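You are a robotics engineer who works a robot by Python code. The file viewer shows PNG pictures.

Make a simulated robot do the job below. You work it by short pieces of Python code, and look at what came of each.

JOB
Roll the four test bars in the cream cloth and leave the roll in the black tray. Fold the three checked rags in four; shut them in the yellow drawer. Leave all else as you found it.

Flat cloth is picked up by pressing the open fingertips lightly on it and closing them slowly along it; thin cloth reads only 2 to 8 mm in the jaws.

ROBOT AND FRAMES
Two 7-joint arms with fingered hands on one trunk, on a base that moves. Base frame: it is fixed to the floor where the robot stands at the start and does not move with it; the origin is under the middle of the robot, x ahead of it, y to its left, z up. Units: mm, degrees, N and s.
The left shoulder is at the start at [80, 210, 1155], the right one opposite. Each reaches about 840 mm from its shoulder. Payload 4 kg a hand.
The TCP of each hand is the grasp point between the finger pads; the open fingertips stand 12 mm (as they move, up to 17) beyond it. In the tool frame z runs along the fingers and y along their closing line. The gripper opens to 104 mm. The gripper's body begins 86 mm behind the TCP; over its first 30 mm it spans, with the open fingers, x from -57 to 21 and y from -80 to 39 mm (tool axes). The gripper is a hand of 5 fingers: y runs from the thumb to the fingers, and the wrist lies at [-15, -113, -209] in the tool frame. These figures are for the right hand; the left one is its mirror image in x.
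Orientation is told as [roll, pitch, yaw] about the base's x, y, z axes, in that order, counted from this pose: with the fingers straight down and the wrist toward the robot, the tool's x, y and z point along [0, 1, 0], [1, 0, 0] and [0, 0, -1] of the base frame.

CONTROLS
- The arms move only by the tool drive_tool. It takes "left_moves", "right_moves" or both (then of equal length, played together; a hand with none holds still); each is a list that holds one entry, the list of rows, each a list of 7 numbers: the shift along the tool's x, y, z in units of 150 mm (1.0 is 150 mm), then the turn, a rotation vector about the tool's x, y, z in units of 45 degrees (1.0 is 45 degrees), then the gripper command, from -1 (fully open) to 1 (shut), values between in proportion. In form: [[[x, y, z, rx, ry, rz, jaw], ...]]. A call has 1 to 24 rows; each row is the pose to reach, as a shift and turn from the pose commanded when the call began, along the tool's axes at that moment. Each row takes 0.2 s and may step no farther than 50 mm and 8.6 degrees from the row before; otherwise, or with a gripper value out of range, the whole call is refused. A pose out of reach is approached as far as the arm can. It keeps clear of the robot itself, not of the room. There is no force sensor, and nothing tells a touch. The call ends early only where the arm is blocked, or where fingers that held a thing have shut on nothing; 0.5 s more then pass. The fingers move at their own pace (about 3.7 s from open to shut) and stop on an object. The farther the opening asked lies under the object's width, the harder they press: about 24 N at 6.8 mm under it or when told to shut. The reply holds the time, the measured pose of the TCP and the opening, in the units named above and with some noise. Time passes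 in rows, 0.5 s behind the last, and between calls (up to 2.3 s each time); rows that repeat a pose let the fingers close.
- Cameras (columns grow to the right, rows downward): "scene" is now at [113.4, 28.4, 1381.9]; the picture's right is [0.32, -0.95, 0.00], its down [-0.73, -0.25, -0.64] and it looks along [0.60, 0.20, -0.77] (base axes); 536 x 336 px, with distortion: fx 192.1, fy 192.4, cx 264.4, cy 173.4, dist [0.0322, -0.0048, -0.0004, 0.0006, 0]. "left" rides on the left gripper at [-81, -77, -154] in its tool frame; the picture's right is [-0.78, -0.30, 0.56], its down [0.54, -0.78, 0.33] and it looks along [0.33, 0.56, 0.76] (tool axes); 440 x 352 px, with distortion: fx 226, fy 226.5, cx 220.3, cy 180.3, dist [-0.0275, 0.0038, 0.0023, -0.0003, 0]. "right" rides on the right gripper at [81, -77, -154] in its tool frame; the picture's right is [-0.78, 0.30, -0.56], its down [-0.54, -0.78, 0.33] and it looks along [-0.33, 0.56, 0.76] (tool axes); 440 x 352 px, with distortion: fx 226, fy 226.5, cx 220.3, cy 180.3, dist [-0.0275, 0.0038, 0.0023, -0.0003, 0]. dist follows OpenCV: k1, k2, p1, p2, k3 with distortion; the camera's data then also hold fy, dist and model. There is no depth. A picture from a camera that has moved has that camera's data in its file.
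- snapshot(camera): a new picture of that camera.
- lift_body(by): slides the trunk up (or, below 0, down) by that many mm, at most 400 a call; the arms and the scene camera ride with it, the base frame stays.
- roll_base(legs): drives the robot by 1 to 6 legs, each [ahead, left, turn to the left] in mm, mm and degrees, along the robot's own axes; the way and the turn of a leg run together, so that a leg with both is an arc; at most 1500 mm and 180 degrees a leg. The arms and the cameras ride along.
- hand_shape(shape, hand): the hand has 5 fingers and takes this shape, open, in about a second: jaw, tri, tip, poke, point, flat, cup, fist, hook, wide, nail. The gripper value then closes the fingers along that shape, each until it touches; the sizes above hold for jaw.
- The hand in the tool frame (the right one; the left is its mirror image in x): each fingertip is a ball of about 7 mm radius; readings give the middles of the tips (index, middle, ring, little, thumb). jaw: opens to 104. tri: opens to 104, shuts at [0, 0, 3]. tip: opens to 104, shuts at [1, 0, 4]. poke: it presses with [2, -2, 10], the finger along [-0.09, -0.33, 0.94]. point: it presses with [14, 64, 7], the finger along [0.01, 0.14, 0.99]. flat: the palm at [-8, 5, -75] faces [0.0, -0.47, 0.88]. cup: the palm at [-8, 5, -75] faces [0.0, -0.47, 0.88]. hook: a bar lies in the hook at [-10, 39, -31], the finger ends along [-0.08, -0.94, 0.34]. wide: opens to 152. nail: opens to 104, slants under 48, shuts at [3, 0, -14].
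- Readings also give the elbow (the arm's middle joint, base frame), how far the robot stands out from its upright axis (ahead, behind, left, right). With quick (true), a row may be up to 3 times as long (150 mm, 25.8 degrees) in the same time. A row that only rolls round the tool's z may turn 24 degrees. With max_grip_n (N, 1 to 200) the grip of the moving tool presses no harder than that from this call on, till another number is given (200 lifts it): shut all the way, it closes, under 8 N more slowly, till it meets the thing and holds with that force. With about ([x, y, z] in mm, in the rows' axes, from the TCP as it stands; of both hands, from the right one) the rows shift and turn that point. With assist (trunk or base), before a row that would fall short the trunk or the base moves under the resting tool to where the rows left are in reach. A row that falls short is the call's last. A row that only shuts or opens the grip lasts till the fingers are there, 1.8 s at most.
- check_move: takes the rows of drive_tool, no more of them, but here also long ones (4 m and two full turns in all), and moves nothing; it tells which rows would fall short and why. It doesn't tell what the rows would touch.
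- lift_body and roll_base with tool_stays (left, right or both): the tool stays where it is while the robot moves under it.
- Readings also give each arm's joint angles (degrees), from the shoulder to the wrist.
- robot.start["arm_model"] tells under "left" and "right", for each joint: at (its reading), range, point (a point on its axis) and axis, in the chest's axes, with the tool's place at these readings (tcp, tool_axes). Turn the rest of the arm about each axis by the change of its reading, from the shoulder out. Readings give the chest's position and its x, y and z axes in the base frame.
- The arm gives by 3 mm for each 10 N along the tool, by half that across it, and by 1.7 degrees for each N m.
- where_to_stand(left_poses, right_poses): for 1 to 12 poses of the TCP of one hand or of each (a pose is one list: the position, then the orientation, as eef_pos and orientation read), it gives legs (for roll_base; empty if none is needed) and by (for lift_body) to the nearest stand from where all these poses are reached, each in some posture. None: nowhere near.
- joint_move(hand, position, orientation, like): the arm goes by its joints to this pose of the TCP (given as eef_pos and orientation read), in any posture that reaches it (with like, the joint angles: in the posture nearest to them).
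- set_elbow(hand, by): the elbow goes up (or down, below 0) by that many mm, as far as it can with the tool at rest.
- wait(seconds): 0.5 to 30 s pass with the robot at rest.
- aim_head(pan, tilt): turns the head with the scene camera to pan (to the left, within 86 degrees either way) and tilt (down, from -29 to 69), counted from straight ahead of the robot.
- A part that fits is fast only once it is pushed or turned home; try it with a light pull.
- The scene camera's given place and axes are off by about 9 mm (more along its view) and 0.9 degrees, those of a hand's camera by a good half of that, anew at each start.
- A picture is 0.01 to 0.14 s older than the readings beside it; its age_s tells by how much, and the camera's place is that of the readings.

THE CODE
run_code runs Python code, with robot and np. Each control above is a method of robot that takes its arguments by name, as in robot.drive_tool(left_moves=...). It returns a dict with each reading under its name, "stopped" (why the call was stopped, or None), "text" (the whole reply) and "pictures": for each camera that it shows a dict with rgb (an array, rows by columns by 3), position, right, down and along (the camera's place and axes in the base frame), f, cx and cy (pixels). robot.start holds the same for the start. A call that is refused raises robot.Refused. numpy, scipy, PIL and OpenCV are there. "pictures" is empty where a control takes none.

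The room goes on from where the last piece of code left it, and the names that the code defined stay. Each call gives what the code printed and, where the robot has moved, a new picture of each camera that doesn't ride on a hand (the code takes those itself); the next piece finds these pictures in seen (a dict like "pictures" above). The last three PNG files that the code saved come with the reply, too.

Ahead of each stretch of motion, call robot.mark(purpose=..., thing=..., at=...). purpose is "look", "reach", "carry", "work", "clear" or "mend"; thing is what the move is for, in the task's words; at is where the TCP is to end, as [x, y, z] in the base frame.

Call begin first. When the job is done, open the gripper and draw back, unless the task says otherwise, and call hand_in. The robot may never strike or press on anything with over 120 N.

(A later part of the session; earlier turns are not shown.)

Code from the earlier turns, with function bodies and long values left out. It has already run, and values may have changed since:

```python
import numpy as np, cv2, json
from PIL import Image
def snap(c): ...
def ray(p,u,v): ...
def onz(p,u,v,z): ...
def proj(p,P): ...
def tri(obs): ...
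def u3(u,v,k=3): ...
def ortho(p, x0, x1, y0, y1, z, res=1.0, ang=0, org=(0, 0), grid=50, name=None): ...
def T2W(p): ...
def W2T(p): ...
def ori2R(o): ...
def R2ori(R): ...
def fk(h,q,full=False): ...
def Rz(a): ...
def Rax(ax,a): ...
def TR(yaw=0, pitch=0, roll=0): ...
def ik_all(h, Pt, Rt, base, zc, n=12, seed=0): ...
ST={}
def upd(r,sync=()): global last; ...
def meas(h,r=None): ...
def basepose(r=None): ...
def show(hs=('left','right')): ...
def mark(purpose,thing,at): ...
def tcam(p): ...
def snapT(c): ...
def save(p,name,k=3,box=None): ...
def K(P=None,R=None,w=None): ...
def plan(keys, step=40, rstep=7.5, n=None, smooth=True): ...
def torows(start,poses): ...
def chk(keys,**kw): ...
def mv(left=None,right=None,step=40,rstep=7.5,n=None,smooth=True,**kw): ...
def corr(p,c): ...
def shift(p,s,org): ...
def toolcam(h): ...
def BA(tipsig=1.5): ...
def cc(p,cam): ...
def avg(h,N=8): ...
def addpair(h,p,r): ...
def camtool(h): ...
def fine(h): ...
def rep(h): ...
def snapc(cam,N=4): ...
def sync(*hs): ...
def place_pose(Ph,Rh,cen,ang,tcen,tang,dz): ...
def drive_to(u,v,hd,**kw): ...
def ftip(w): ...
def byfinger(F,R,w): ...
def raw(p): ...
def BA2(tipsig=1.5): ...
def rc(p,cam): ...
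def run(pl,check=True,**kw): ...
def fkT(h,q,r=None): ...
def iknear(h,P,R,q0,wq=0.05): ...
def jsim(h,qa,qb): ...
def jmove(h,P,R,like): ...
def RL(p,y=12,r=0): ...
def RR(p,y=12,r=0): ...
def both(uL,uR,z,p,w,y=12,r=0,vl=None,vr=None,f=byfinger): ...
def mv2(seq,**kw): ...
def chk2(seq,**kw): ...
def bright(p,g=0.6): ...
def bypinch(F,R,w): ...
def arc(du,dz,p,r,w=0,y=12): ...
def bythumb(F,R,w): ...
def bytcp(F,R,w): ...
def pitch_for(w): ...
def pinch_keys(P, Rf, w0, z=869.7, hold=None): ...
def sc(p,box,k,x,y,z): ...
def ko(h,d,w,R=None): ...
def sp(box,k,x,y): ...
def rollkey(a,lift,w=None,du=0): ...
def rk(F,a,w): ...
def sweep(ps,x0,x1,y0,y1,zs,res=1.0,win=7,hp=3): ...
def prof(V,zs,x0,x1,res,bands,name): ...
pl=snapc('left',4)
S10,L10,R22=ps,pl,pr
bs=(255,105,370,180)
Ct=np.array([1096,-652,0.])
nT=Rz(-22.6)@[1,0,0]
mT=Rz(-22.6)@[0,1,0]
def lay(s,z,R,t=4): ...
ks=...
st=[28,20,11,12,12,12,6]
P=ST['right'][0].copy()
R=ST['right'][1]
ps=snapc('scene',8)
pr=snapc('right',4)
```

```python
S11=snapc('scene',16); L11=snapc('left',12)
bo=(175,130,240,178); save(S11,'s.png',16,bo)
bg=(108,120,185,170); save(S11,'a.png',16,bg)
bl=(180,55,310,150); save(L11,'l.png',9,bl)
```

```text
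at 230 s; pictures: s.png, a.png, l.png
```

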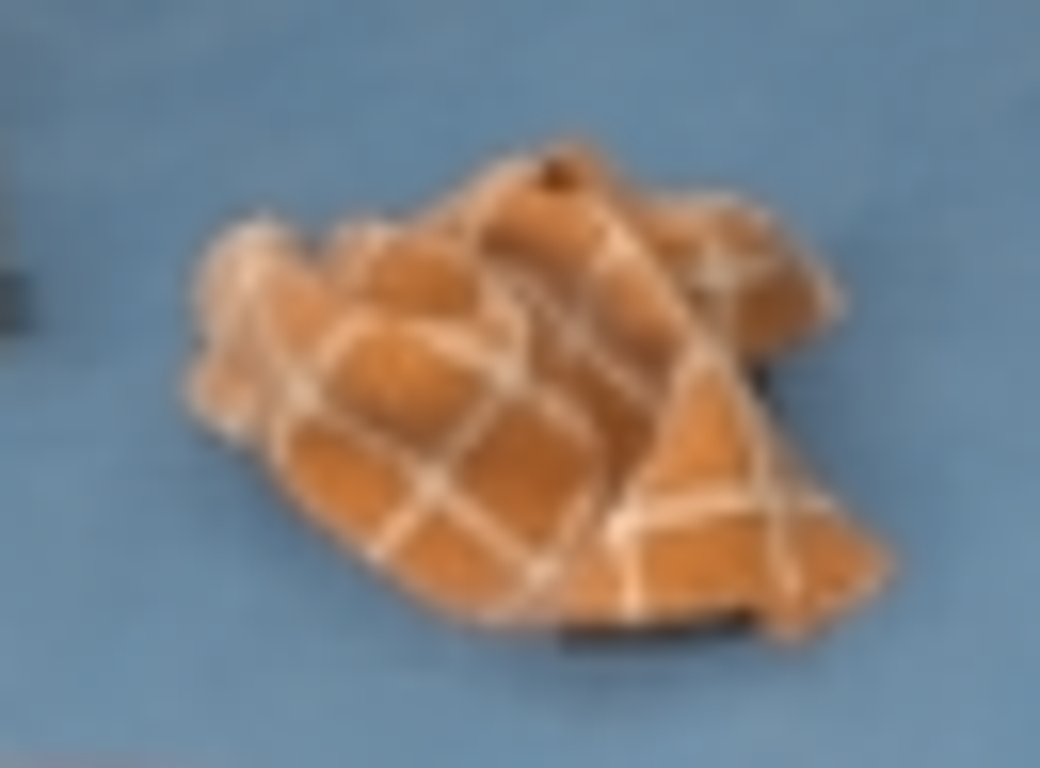

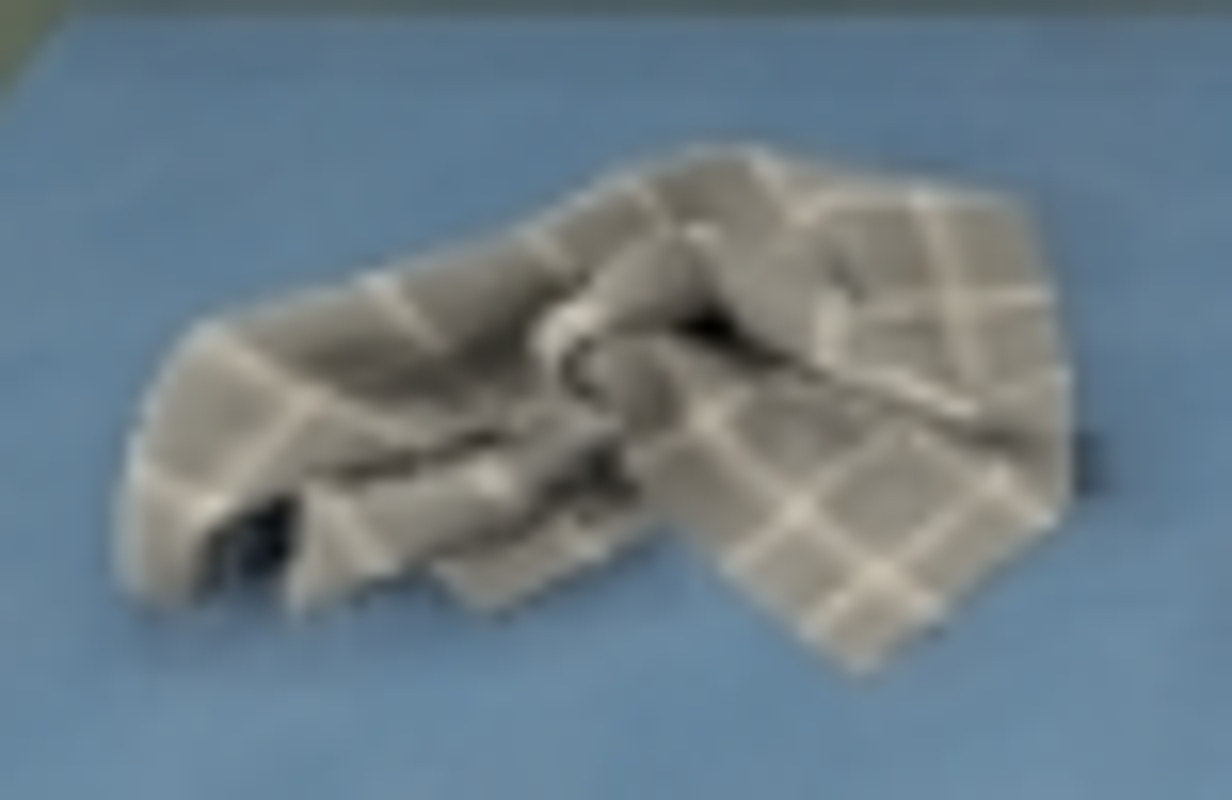

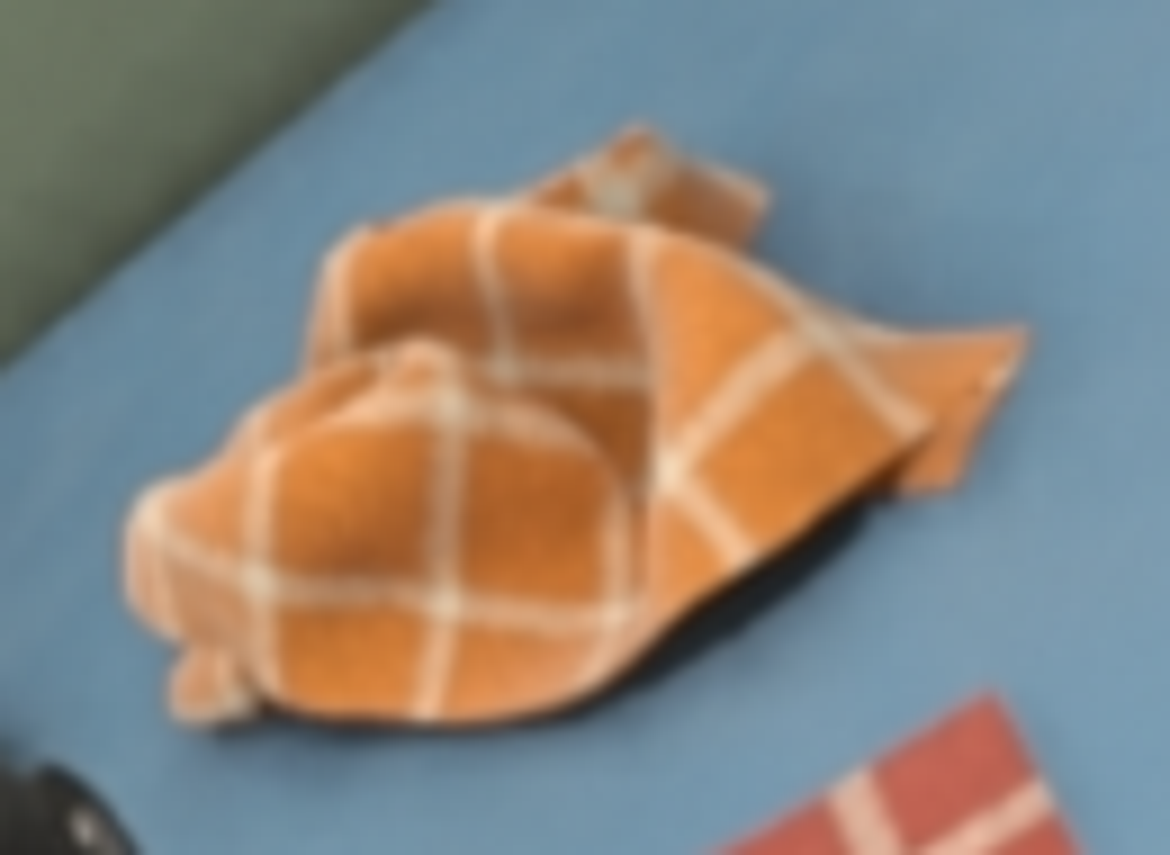

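```python
def t(h,P,R,b,zc):
    o=ik_all(h,P,R,b,zc,8);print(h,P,'->',[(q.astype(int).tolist(),e.astype(int).tolist(),m) for q,e,m in o[:2]])
b=(190,-35,0)
for zc in (1228,):
    print('zc',zc)
    t('right',(790,-35,870),TR(90),b,zc);t('left',(680,-35,870),TR(-90),b,zc)
    t('right',(680,-35,1020),TR(90),b,zc)
    t('right',(550,-35,750),TR(90),b,zc);t('left',(440,-35,750),TR(-90),b,zc)
    t('left',(440,100,890),TR(-90),b,zc);t('left',(440,-170,890),TR(-90),b,zc)
    t('right',(550,100,890),TR(90),b,zc);t('right',(550,-170,890),TR(90),b,zc)
    t('right',(790,110,870),TR(90),b,zc);t('left',(790,-200,870),TR(-90),b,zc)
```

```text
zc 1228
right (790, -35, 870) -> [([-7, 59, -11, 32, 46, -83, -79], [513, -219, 1057], 30), ([-4, 60, -23, 32, 56, -80, -77], [518, -236, 1062], 30)]
left (680, -35, 870) -> [([23, 54, -71, 72, 79, -70, -53], [480, 286, 1048], 45), ([10, 40, -38, 72, 57, -86, -60], [444, 217, 989], 29)]
right (680, -35, 1020) -> [([21, 68, -61, 79, 86, -84, -40], [519, -361, 1110], 31), ([11, 58, -40, 79, 69, -97, -43], [507, -306, 1056], 18)]
right (550, -35, 750) -> [([46, 26, -89, 86, 57, -63, -56], [347, -355, 959], 52), ([42, 17, -75, 86, 48, -71, -63], [315, -315, 939], 44)]
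left (440, -35, 750) -> [([1, -15, -22, 103, 30, -77, -74], [173, 180, 943], 38), ([12, -16, -30, 103, 28, -79, -77], [169, 164, 945], 36)]
left (440, 100, 890) -> [([104, 35, -113, 127, 67, -91, -59], [208, 343, 987], 3), ([-42, -12, 48, 127, 51, -113, -72], [201, 214, 938], 2)]
left (440, -170, 890) -> [([5, 28, -71, 107, 38, -78, -13], [403, 205, 962], 37), ([0, 23, -62, 107, 34, -81, -17], [377, 192, 949], 34)]
right (550, 100, 890) -> [([9, 55, -82, 89, 65, -61, -17], [506, -305, 1054], 54), ([3, 41, -63, 89, 53, -73, -25], [458, -275, 997], 42)]
right (550, -170, 890) -> [([68, 45, -87, 107, 77, -83, -56], [328, -448, 1014], 32), ([64, 31, -73, 107, 67, -97, -60], [316, -387, 967], 18)]
right (790, 110, 870) -> []
left (790, -200, 870) -> []
at 230 s; pictures: none, as the robot has not moved
```

```python
def vcam(h,P,R):
    t,Mt=camtool(h);q=dict(L11 if h=='left' else pr);M=R@Mt
    q['position']=np.array(P,float)+R@t;q['right'],q['down'],q['along']=M.T;return q
ext=[(1000,-300,865),(1115,-290,865),(1190,-220,880),(1100,-125,865),(1010,-200,865),(1090,-215,910)]
for h,P,R in [('right',(985,-350,965),TR(35,-10)),('right',(960,-340,960),TR(30,-15)),('left',(1030,-90,975),TR(-20,-15)),('left',(1010,-100,975),TR(-30,-15))]:
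    q=vcam(h,P,R);print(h,P,q['position'].round(),(proj(q,ext)*3).round().astype(int).tolist())
A=[((370,555),(430,715)),((430,485),(440,603)),((512,380),(450,408)),((300,398),(258,580)),((540,578),(620,612)),((620,527),(668,470)),((770,498),(815,328)),((632,615),(750,562)),((797,605),(922,428)),((893,565),(1028,330)),((790,640),(950,490)),((843,305),(772,195)),((715,268),(615,195)),((238,435),(235,700))]
for a,b in A: print(a,tri([(S11,*sp(bo,16,*a)),(L11,*sp(bl,9,*b))]))
```

```text
right (985, -350, 965) [ 854. -343. 1103.] [[468, 628], [637, 531], [669, 390], [461, 281], [373, 418], [575, 365]]
right (960, -340, 960) [ 820. -327. 1089.] [[510, 638], [644, 535], [655, 398], [451, 306], [393, 443], [580, 379]]
left (1030, -90, 975) [ 895. -127. 1104.] [[1343, 395], [1030, 342], [815, 390], [801, 620], [1100, 602], [917, 416]]
left (1010, -100, 975) [ 870. -113. 1104.] [[1156, 377], [906, 365], [726, 427], [737, 633], [991, 573], [815, 433]]
(370, 555) (array([1017.3, -178.8,  869.5]), [1.0, 1.0])
(430, 485) (array([1032.4, -192.9,  879.4]), [0.0, 0.0])
(512, 380) (array([1042.6, -218.1,  906.9]), [0.7, 0.7])
(300, 398) (array([1038.6, -166.7,  905.4]), [0.3, 0.3])
(540, 578) (array([1007.6, -223.4,  870.5]), [0.8, 0.8])
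(620, 527) (array([1007.8, -247. ,  889.6]), [0.1, 0.1])
(770, 498) (array([1019. , -281.8,  887.7]), [0.9, 0.9])
(632, 615) (array([ 990.3, -250.2,  875.8]), [0.7, 0.7])
(797, 605) (array([ 997.8, -288. ,  871.4]), [1.1, 1.1])
(893, 565) (array([1014.1, -311. ,  865.4]), [0.7, 0.7])
(790, 640) (array([ 994.8, -285.6,  859.8]), [0.3, 0.3])
(843, 305) (array([1112.6, -287.6,  862.1]), [0.6, 0.6])
(715, 268) (array([1092.9, -261.5,  895.4]), [0.8, 0.8])
(238, 435) (array([1053.6, -138.9,  876.7]), [0.2, 0.2])
at 230 s; pictures: none, as the robot has not moved
```

```python
mark('reach','orange rag',(1005,-295,875))
mv(right=[K((1070,-610,965),TR(-10,-3,0),64),K((965,-350,960),TR(28,-14),50)],step=42)
show()
S12=snapc('scene',10); R23=snapc('right',8)
br=(110,70,250,230);save(R23,'r.png',7,br)
save(S12,'s.png',10,bs)
ortho(S12,-90,90,-200,200,878,0.45,ang=-22.6,org=Ct[:2],grid=25,name='o.png');
```

```text
t 232.4 base [ 383.3 -438.7   -0.9] chest z 1228.1
left P [ 781.  -196.5  974.9] ori [ -0.1 -10.1   3.7] err [-1.7  1.   0. ] w 59.4 q [-37.0, -0.9, 51.7, 137.6, 7.9, -90.3, -6.4] elb [ 445. -235.  928.]
right P [ 964.8 -349.3  960.8] ori [  0.  -14.2  28. ] err [-0.2  0.7  0.8] w 50.2 q [-59.4, 45.9, 46.0, 80.2, -17.0, -63.2, -20.1] elb [ 556. -470. 1009.]
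at 232 s; pictures: scene, r.png, s.png, o.png
```

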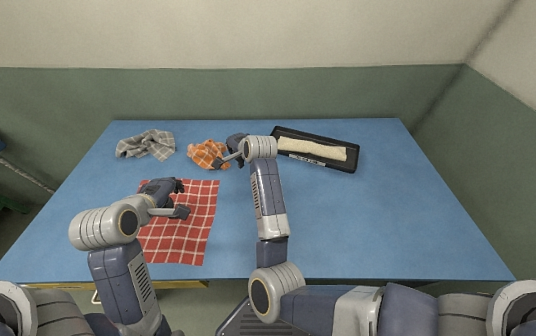

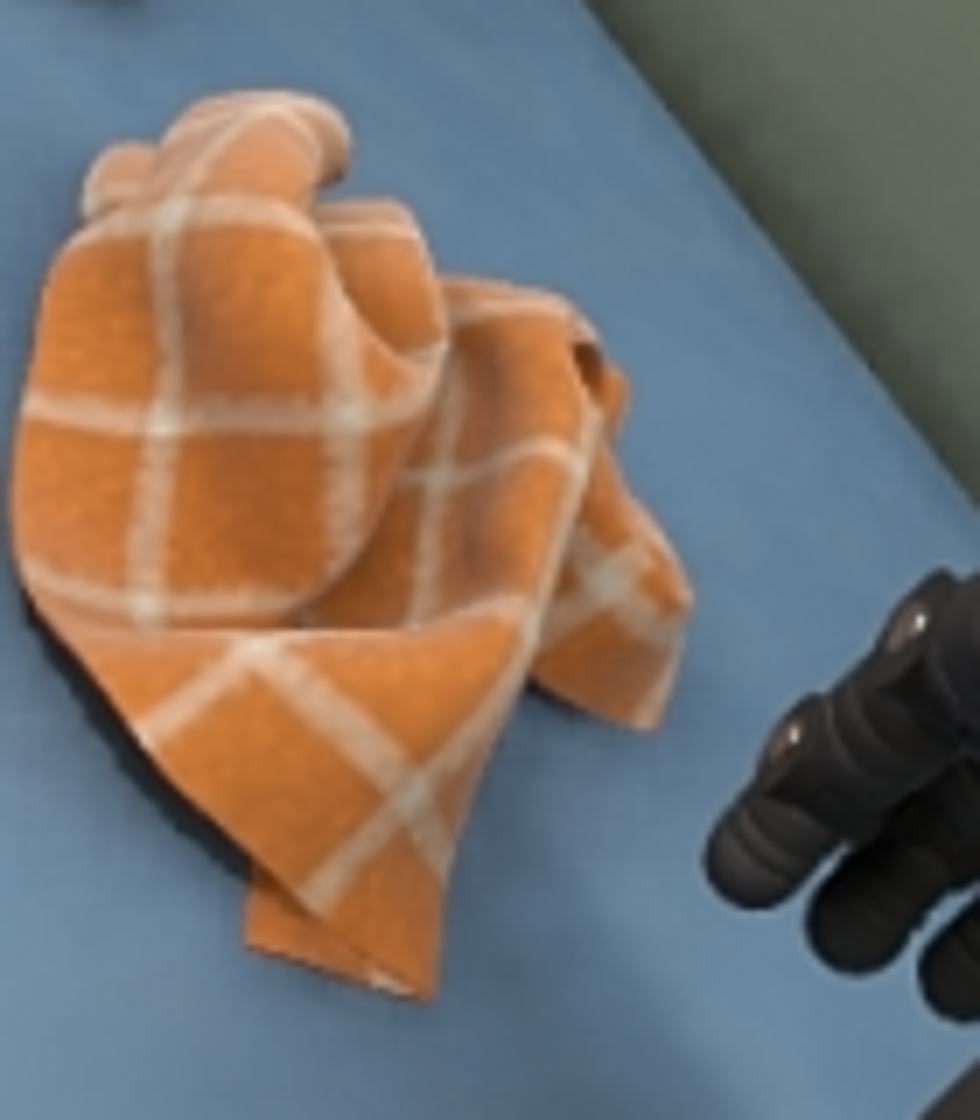

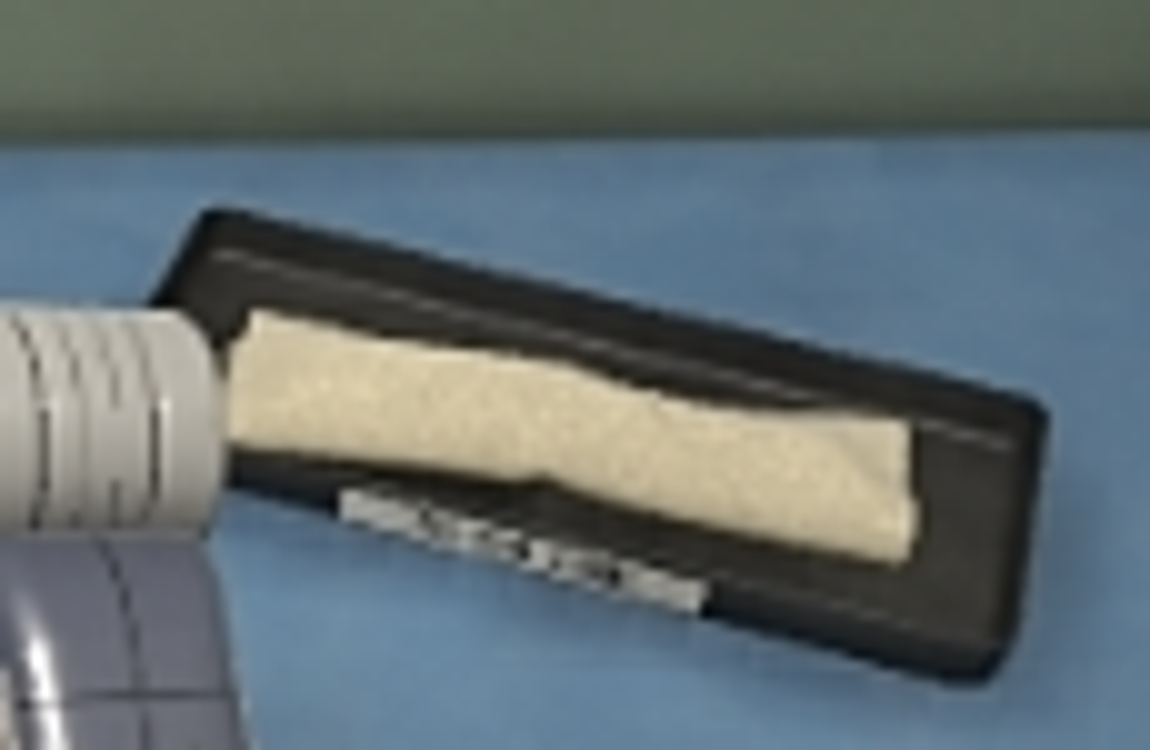

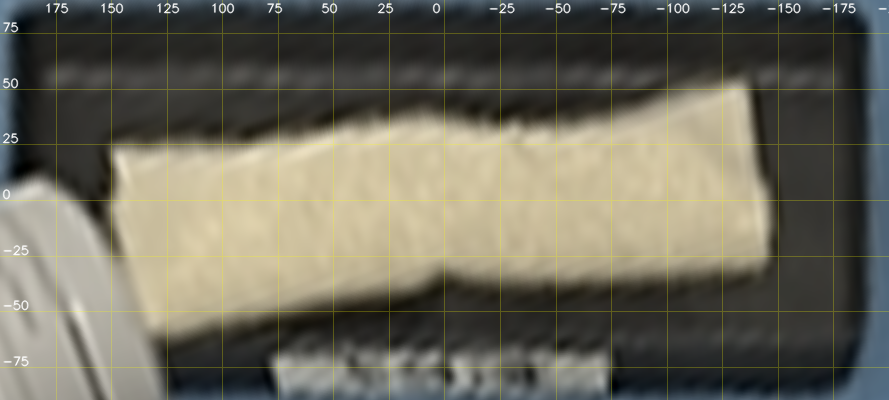

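```python
mark('reach','orange rag',(1050,-140,880))
mv(left=[K((1015,-85,965),TR(-35,-15),50)],step=42)
show()
S13=snapc('scene',10); L12=snapc('left',10)
bl=(200,90,390,250);save(L12,'l.png',6,bl)
Image.fromarray(np.hstack([ortho(p,960,1200,-330,-90,875,0.4,grid=20) for p in (L12,R23)])).save('o.png')
```

```text
t 234.3 base [ 383.3 -438.6   -0.9] chest z 1228.1
left P [1013.7  -82.2  965. ] ori [  0.  -14.9 -34.9] err [-1.3  2.8 -0. ] w 49.7 q [11.7, 55.7, 42.8, 61.2, 16.2, -94.4, -74.5] elb [ 706. -201. 1047.]
right P [ 965.8 -348.6  961.5] ori [  0.  -14.2  28. ] err [0.8 1.4 1.5] w 50.2 q [-59.5, 45.9, 46.0, 80.5, -17.1, -63.4, -20.0] elb [ 556. -470. 1009.]
at 234 s; pictures: scene, l.png, o.png
```

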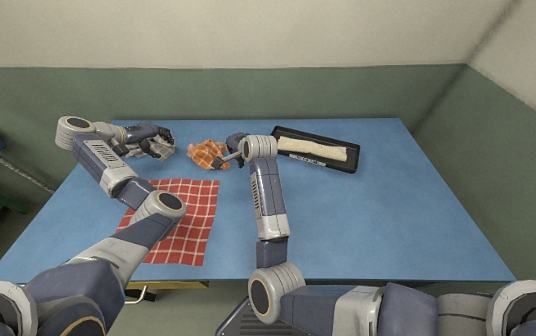

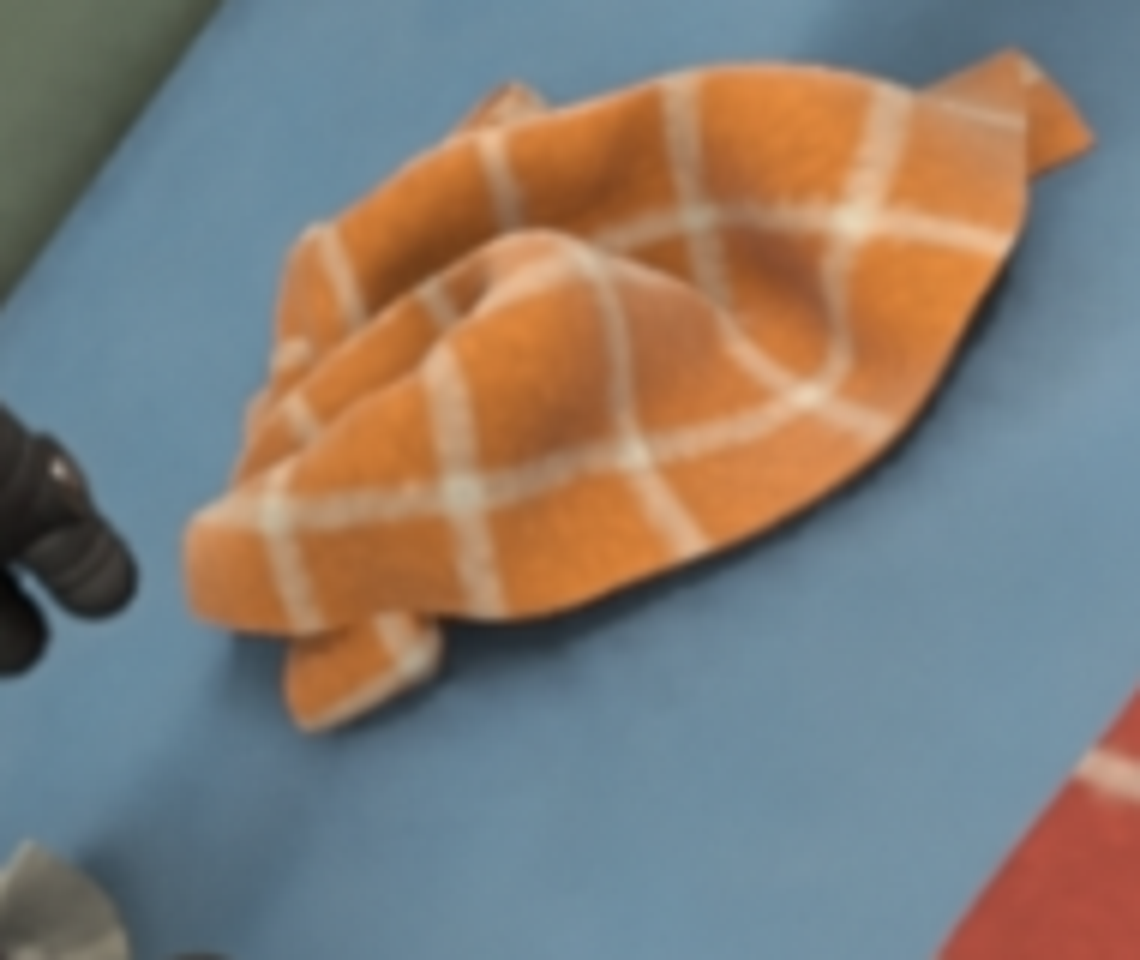

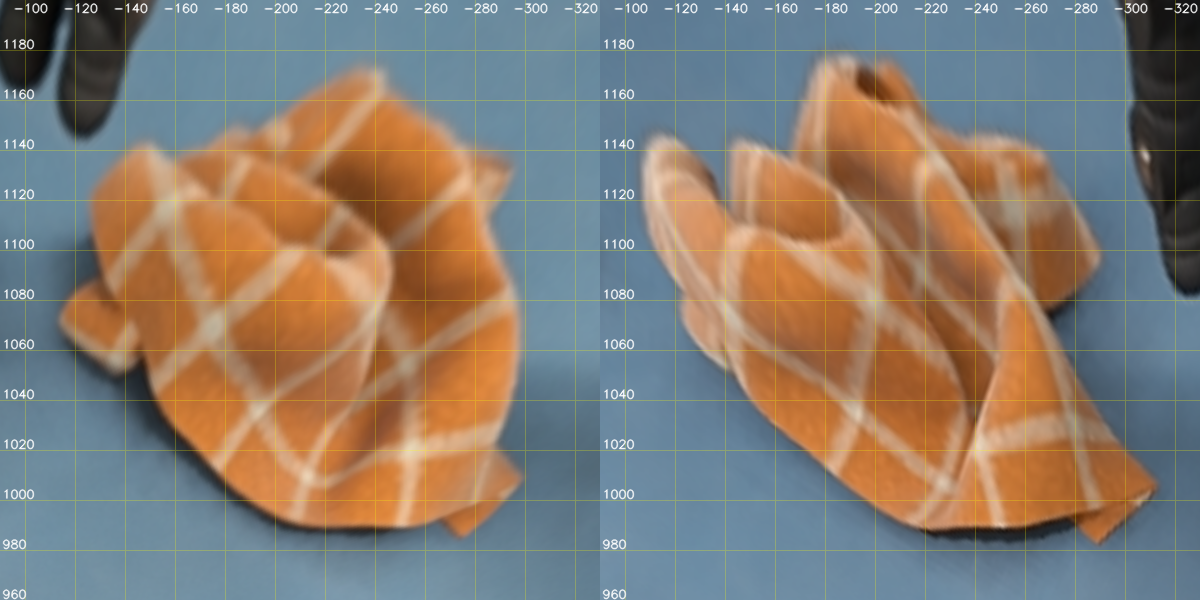

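```python
bl1=(180,55,310,150)
def T3(l12=None,r=None,l11=None,s=None):
    o=[]
    if l12:o.append((L12,*sp(bl,6,*l12)))
    if r:o.append((R23,*sp(br,7,*r)))
    if l11:o.append((L11,*sp(bl1,9,*l11)))
    if s:o.append((S11,*sp(bo,16,*s)))
    return tri(o)
pts=dict(
 c2=T3(None,(412,795),(815,328),(770,498)),
 c3=T3((852,220),(258,652),(668,470),(620,527)),
 c4=T3((808,398),(147,607),(620,612),(540,578)),
 c5=T3((632,452),(160,420),(440,603),(430,485)),
 c6=T3((463,492),(172,213),(258,580),(300,398)),
 c7=T3((275,513),(268,105),(150,522),None),
 h2=T3((1025,122),(312,908),(922,428)),h3=T3((1008,245),(143,745),(750,562)),h4=T3((885,435),(25,580),(600,688)),h5=T3((698,550),(25,408),(428,718)),h6=T3((492,618),None,(270,697)),h7=T3((312,633),None,(180,635)),
 tip=T3((1013,50),(432,998),(1028,330)),cor=T3((1095,140),(246,942),(950,490)),
 lump=T3((418,657),(92,195),(235,700)),lump2=T3((308,727),None,(178,712)),endL=T3((195,615),None,(135,605)))
for k,v in pts.items(): print(k,v)
for a,b in [('c2','c3'),('c3','c4'),('c4','c5'),('c5','c6'),('c6','c7'),('h2','h3'),('h3','h4'),('h4','h5'),('h5','h6'),('h6','h7'),('c5','h5'),('c3','h3'),('c7','h7'),('tip','cor'),('tip','h2')]: print(a,b,np.linalg.norm(pts[a][0]-pts[b][0]).round(1))
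save(L12,'l.png',14,(222,160,292,220))
ortho(S10,610,980,-300,70,862,0.4,name='o.png');
```

```text
c2 (array([1019. , -282. ,  887.6]), [0.5, 1.1, 0.7])
c3 (array([1012.9, -246. ,  885.2]), [0.6, 0.8, 1.0, 1.1])
c4 (array([1017.2, -220.8,  861.9]), [0.5, 0.6, 1.7, 2.0])
c5 (array([1034.5, -192.2,  877.4]), [0.5, 0.8, 0.5, 0.3])
c6 (array([1045.2, -164.2,  900.8]), [0.7, 0.3, 0.9, 1.6])
c7 (array([1079.3, -145.5,  908.8]), [0.5, 0.1, 0.5])
h2 (array([1003.3, -287.3,  867.4]), [0.4, 0.4, 0.6])
h3 (array([ 989.9, -250.8,  874.9]), [0.1, 0.5, 0.5])
h4 (array([ 996.7, -212.7,  866.1]), [0.7, 1.2, 1.3])
h5 (array([1016.6, -179.2,  869.1]), [0.3, 0.4, 0.1])
h6 (array([1041.9, -149.4,  879.3]), [0.1, 0.1])
h7 (array([1077.3, -131.8,  883.6]), [0.7, 0.7])
tip (array([1016.4, -311.6,  862.4]), [0.3, 0.2, 0.5])
cor (array([ 991.2, -286.1,  862.9]), [0.3, 0.2, 0.5])
lump (array([1055.9, -137.6,  875.7]), [0.5, 0.9, 0.7])
lump2 (array([1080. , -116.2,  866.2]), [0.8, 0.8])
endL (array([1103.6, -122. ,  886.3]), [3.2, 3.2])
c2 c3 36.6
c3 c4 34.6
c4 c5 36.8
c5 c6 38.0
c6 c7 39.7
h2 h3 39.6
h3 h4 39.7
h4 h5 39.1
h5 h6 40.4
h6 h7 39.8
c5 h5 23.6
c3 h3 25.7
c7 h7 28.8
tip cor 35.9
tip h2 28.1
at 234 s; pictures: l.png, o.png
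```

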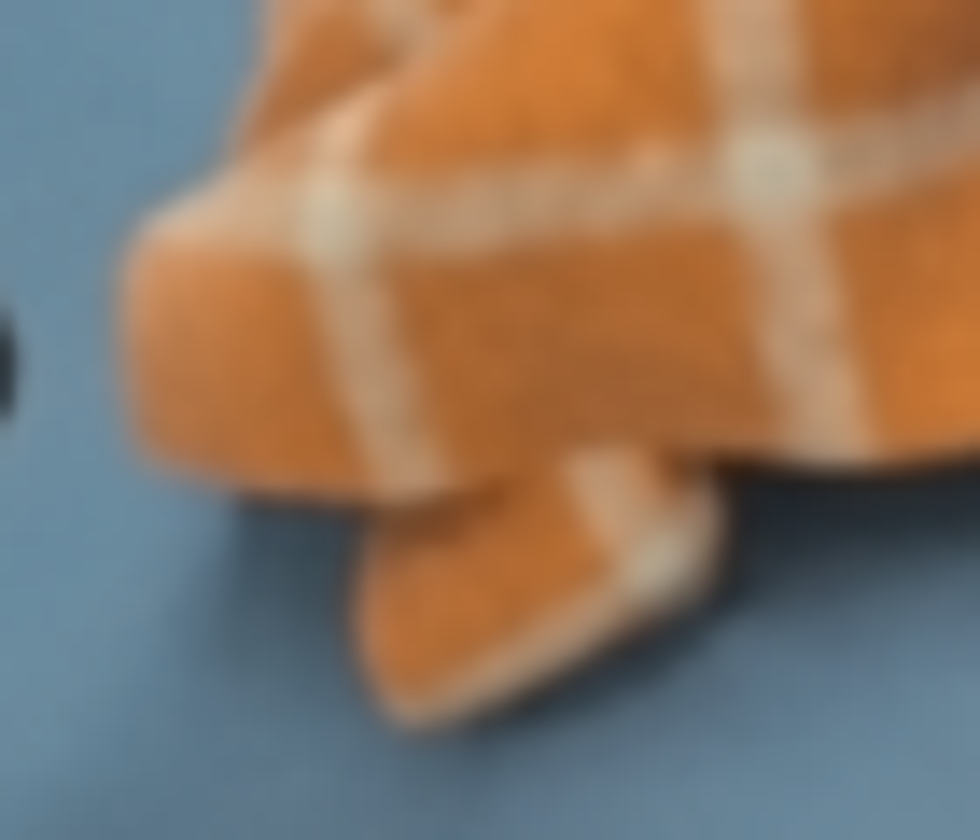

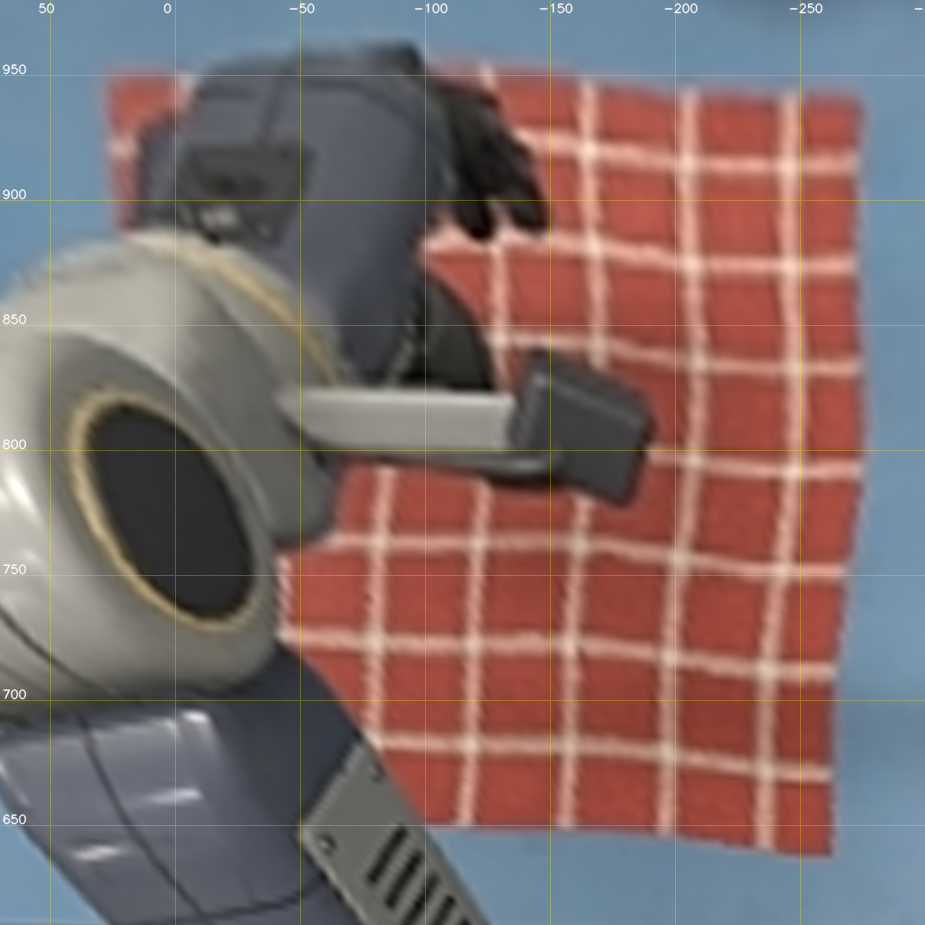

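```python
b1=(118,76,186,130);b2=(222,120,306,215)
def epi(pa,xa,ya,pb,box,k,im,col):
    zs=np.arange(860,931,10.);Ps=[onz(pa,xa,ya,z) for z in zs];uv=(proj(pb,Ps)-box[:2]+.5)*k
    for z,q in zip(zs,uv):
        cv2.circle(im,tuple(int(x) for x in q),3,col,-1);cv2.putText(im,str(int(z)%100),(int(q[0])+3,int(q[1])-3),0,0.4,col,1)
def crop(p,box,k): return np.array(Image.fromarray(p['rgb']).crop(box).resize(((box[2]-box[0])*k,(box[3]-box[1])*k),Image.BICUBIC))
ia=crop(R23,b1,14);ib=crop(L12,b2,10)
Q=[(268,105),(349,150),(318,185),(410,232),(398,203),(443,345),(335,228),(250,91)]
cols=[(255,0,0),(0,255,0),(0,255,255),(255,0,255),(255,255,0),(255,255,255),(0,0,255),(0,0,0)]
for q,c in zip(Q,cols):
    x,y=sp(br,7,*q);cv2.circle(ia,(int((x-b1[0]+.5)*14),int((y-b1[1]+.5)*14)),5,c,-1);epi(R23,x,y,L12,b2,10,ib,c)
Image.fromarray(ia).save('r.png');Image.fromarray(ib).save('l.png')
for q in Q: print(q,[sc(R23,br,7,*q,z)[:2].tolist() for z in (880,890,900,910)])
save(S13,'s.png',16,bo)
```

```text
(268, 105) [[1118.0, -117.0], [1104.0, -127.0], [1091.0, -137.0], [1078.0, -147.0]]
(349, 150) [[1132.0, -131.0], [1118.0, -140.0], [1104.0, -150.0], [1090.0, -159.0]]
(318, 185) [[1114.0, -141.0], [1101.0, -150.0], [1088.0, -159.0], [1075.0, -168.0]]
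(410, 232) [[1132.0, -157.0], [1118.0, -165.0], [1104.0, -173.0], [1090.0, -181.0]]
(398, 203) [[1135.0, -148.0], [1121.0, -156.0], [1107.0, -165.0], [1093.0, -174.0]]
(443, 345) [[1115.0, -189.0], [1102.0, -196.0], [1088.0, -203.0], [1075.0, -209.0]]
(335, 228) [[1109.0, -154.0], [1096.0, -162.0], [1083.0, -170.0], [1070.0, -179.0]]
(250, 91) [[1115.0, -112.0], [1102.0, -123.0], [1089.0, -133.0], [1076.0, -143.0]]
at 234 s; pictures: r.png, l.png, s.png
```

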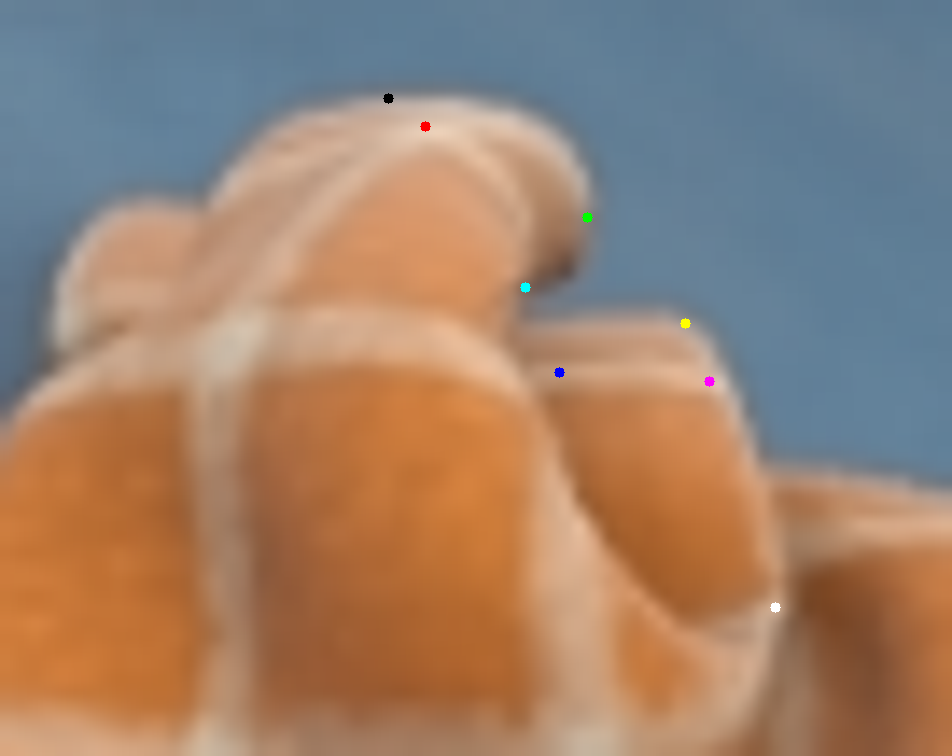

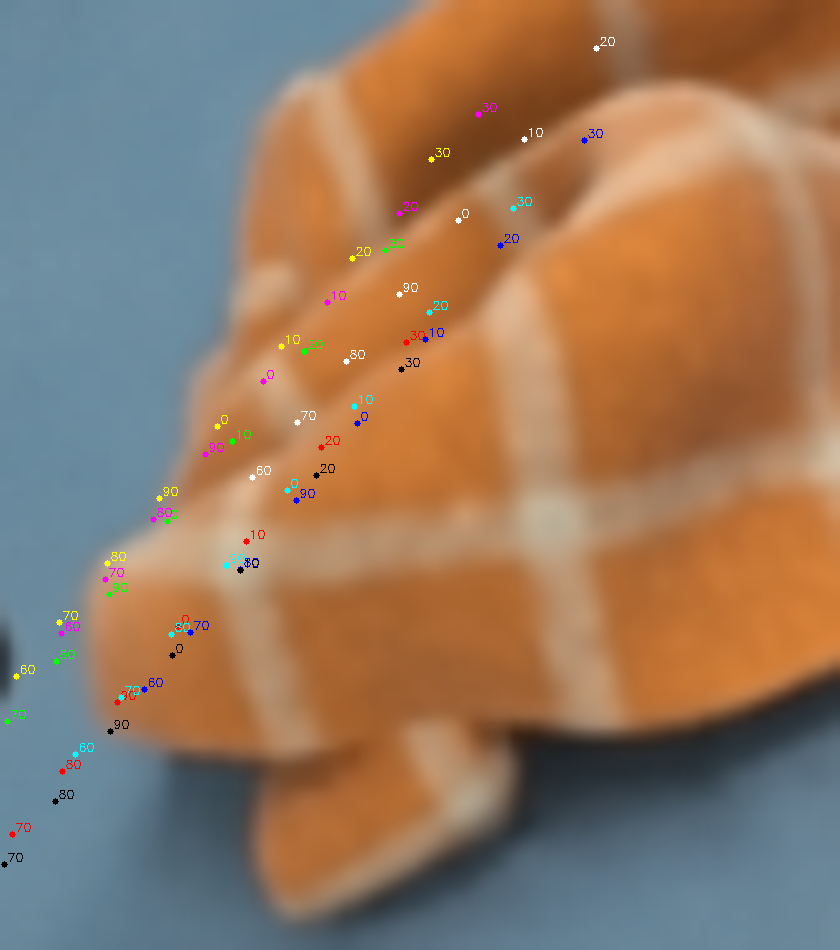

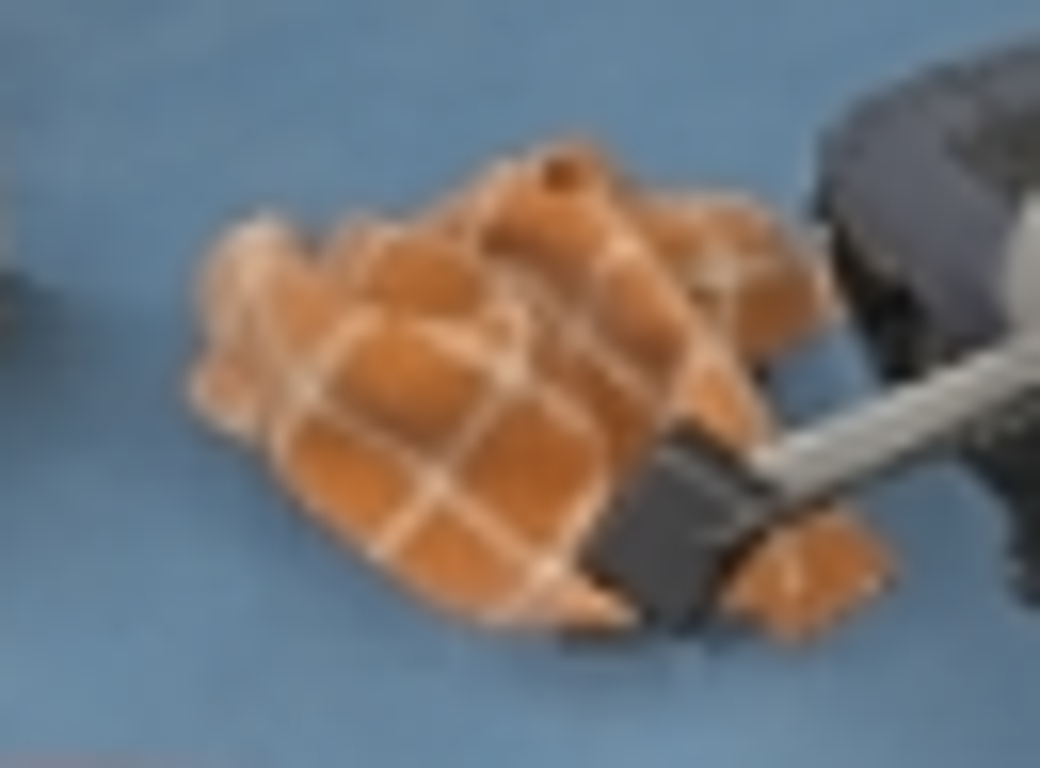

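```python
Rp=TR(-60,-4,20)
mark('reach','orange rag',(1093,-139,901))
mv(left=[K((1080,-137,942),TR(-56,-6,17),40),K((1093,-139,912),Rp,38),K((1094,-139,901),Rp,38)],step=[25,14,8])
rep('left')
L13=snapc('left',6);R24=snapc('right',6)
save(L13,'l.png',6,(150,130,330,310));save(R24,'r.png',8,(110,50,220,150))
```

```text
left P [1092.1 -139.   901.5] err [-1.9  0.   0.5] roterr [-0.2 -0.   0.1] w 37.8 tipz [898.2 903.4 912.8 929.3 896.9] tips [[-6, 26, 3], [11, 27, 4], [28, 27, 0], [43, 28, -12], [0, -27, 3]] chest 1228.1 t 237.1
at 237 s; pictures: scene, l.png, r.png
```

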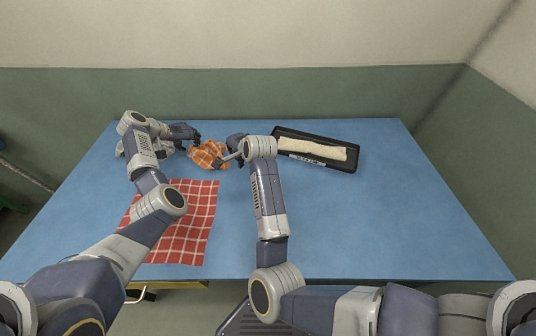

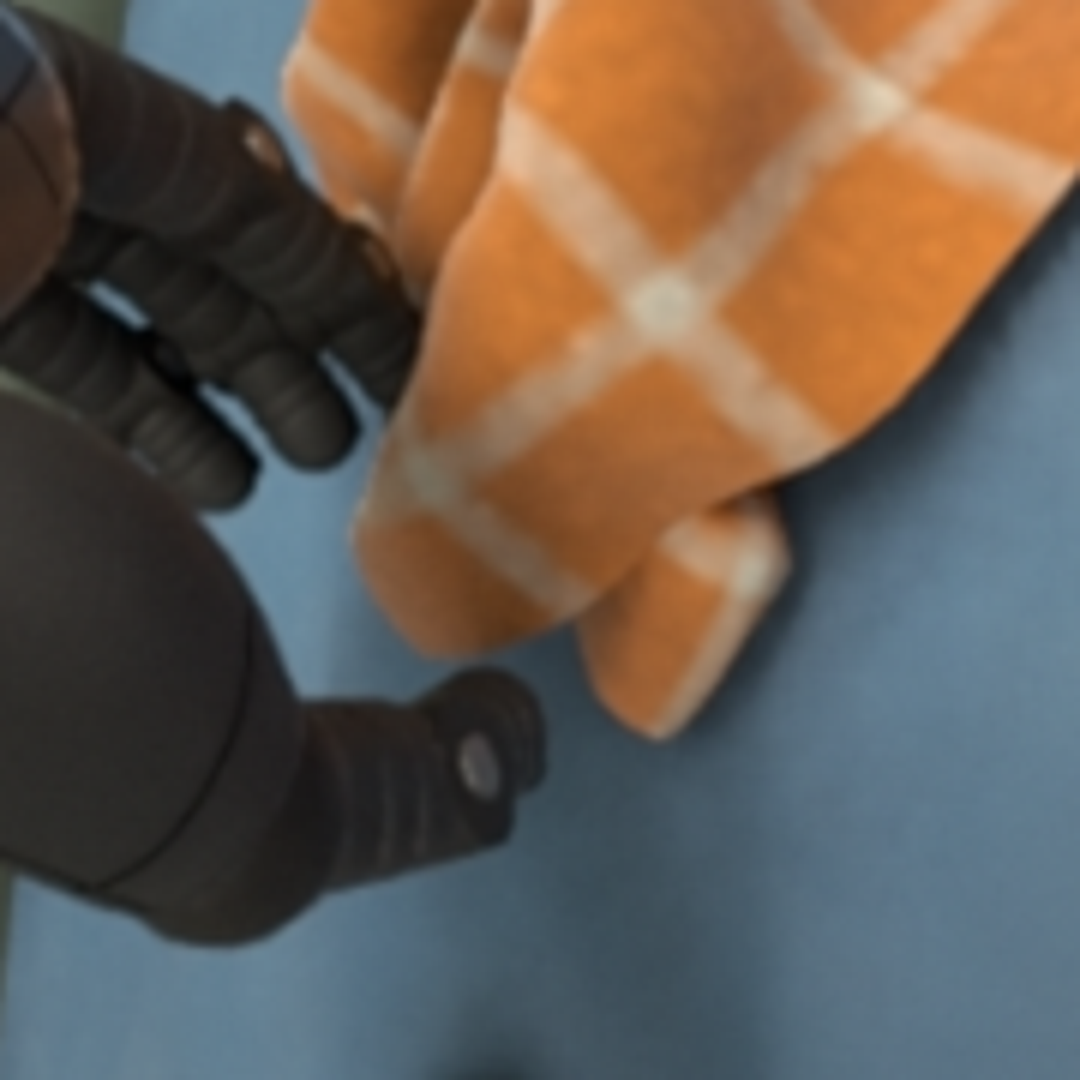

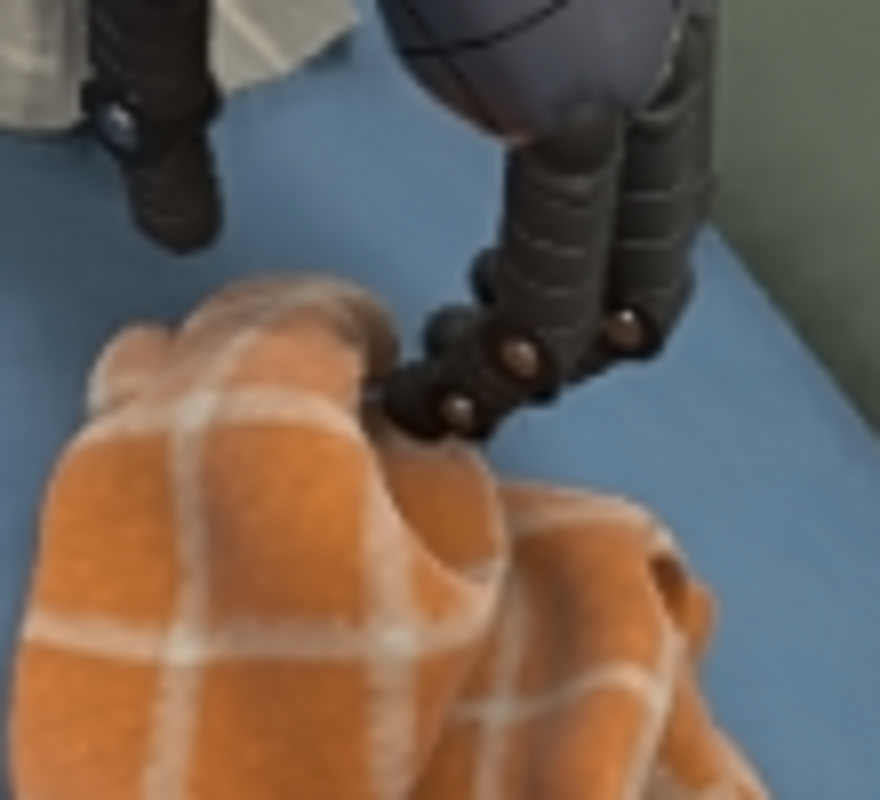

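```python
mv(left=[K((1090,-140,899),None,18),K((1089,-141,899),None,0),K()],n=[2,2,2],smooth=False,max_grip_n=12)
rep('left')
mark('work','spread the orange rag',(980,-290,1275))
mv(left=[K((1085,-145,950),Rp)],step=20)
rep('left')
L13=snapc('left',6);R24=snapc('right',6)
save(L13,'l.png',3);save(R24,'r.png',5,(70,0,270,220))
```

```text
left P [1087.4 -140.9  899.5] err [-1.6  0.1  0.5] roterr [-0.2 -0.   0.1] w 10.1 tipz [895.1 901.3 909.1 925.3 898.8] tips [[-6, 9, 3], [11, 9, 3], [27, 6, 0], [42, 9, -11], [-1, -5, 0]] chest 1228.1 t 239.2
left P [1083.4 -144.8  950.4] err [-1.6  0.2  0.4] roterr [-0.2  0.   0. ] w 5.1 tipz [944.9 952.5 959.8 976.9 949.3] tips [[-6, 8, 4], [11, 7, 2], [28, 4, 0], [44, 5, -12], [0, -6, 1]] chest 1228.1 t 240.3
at 240 s; pictures: scene, l.png, r.png
```

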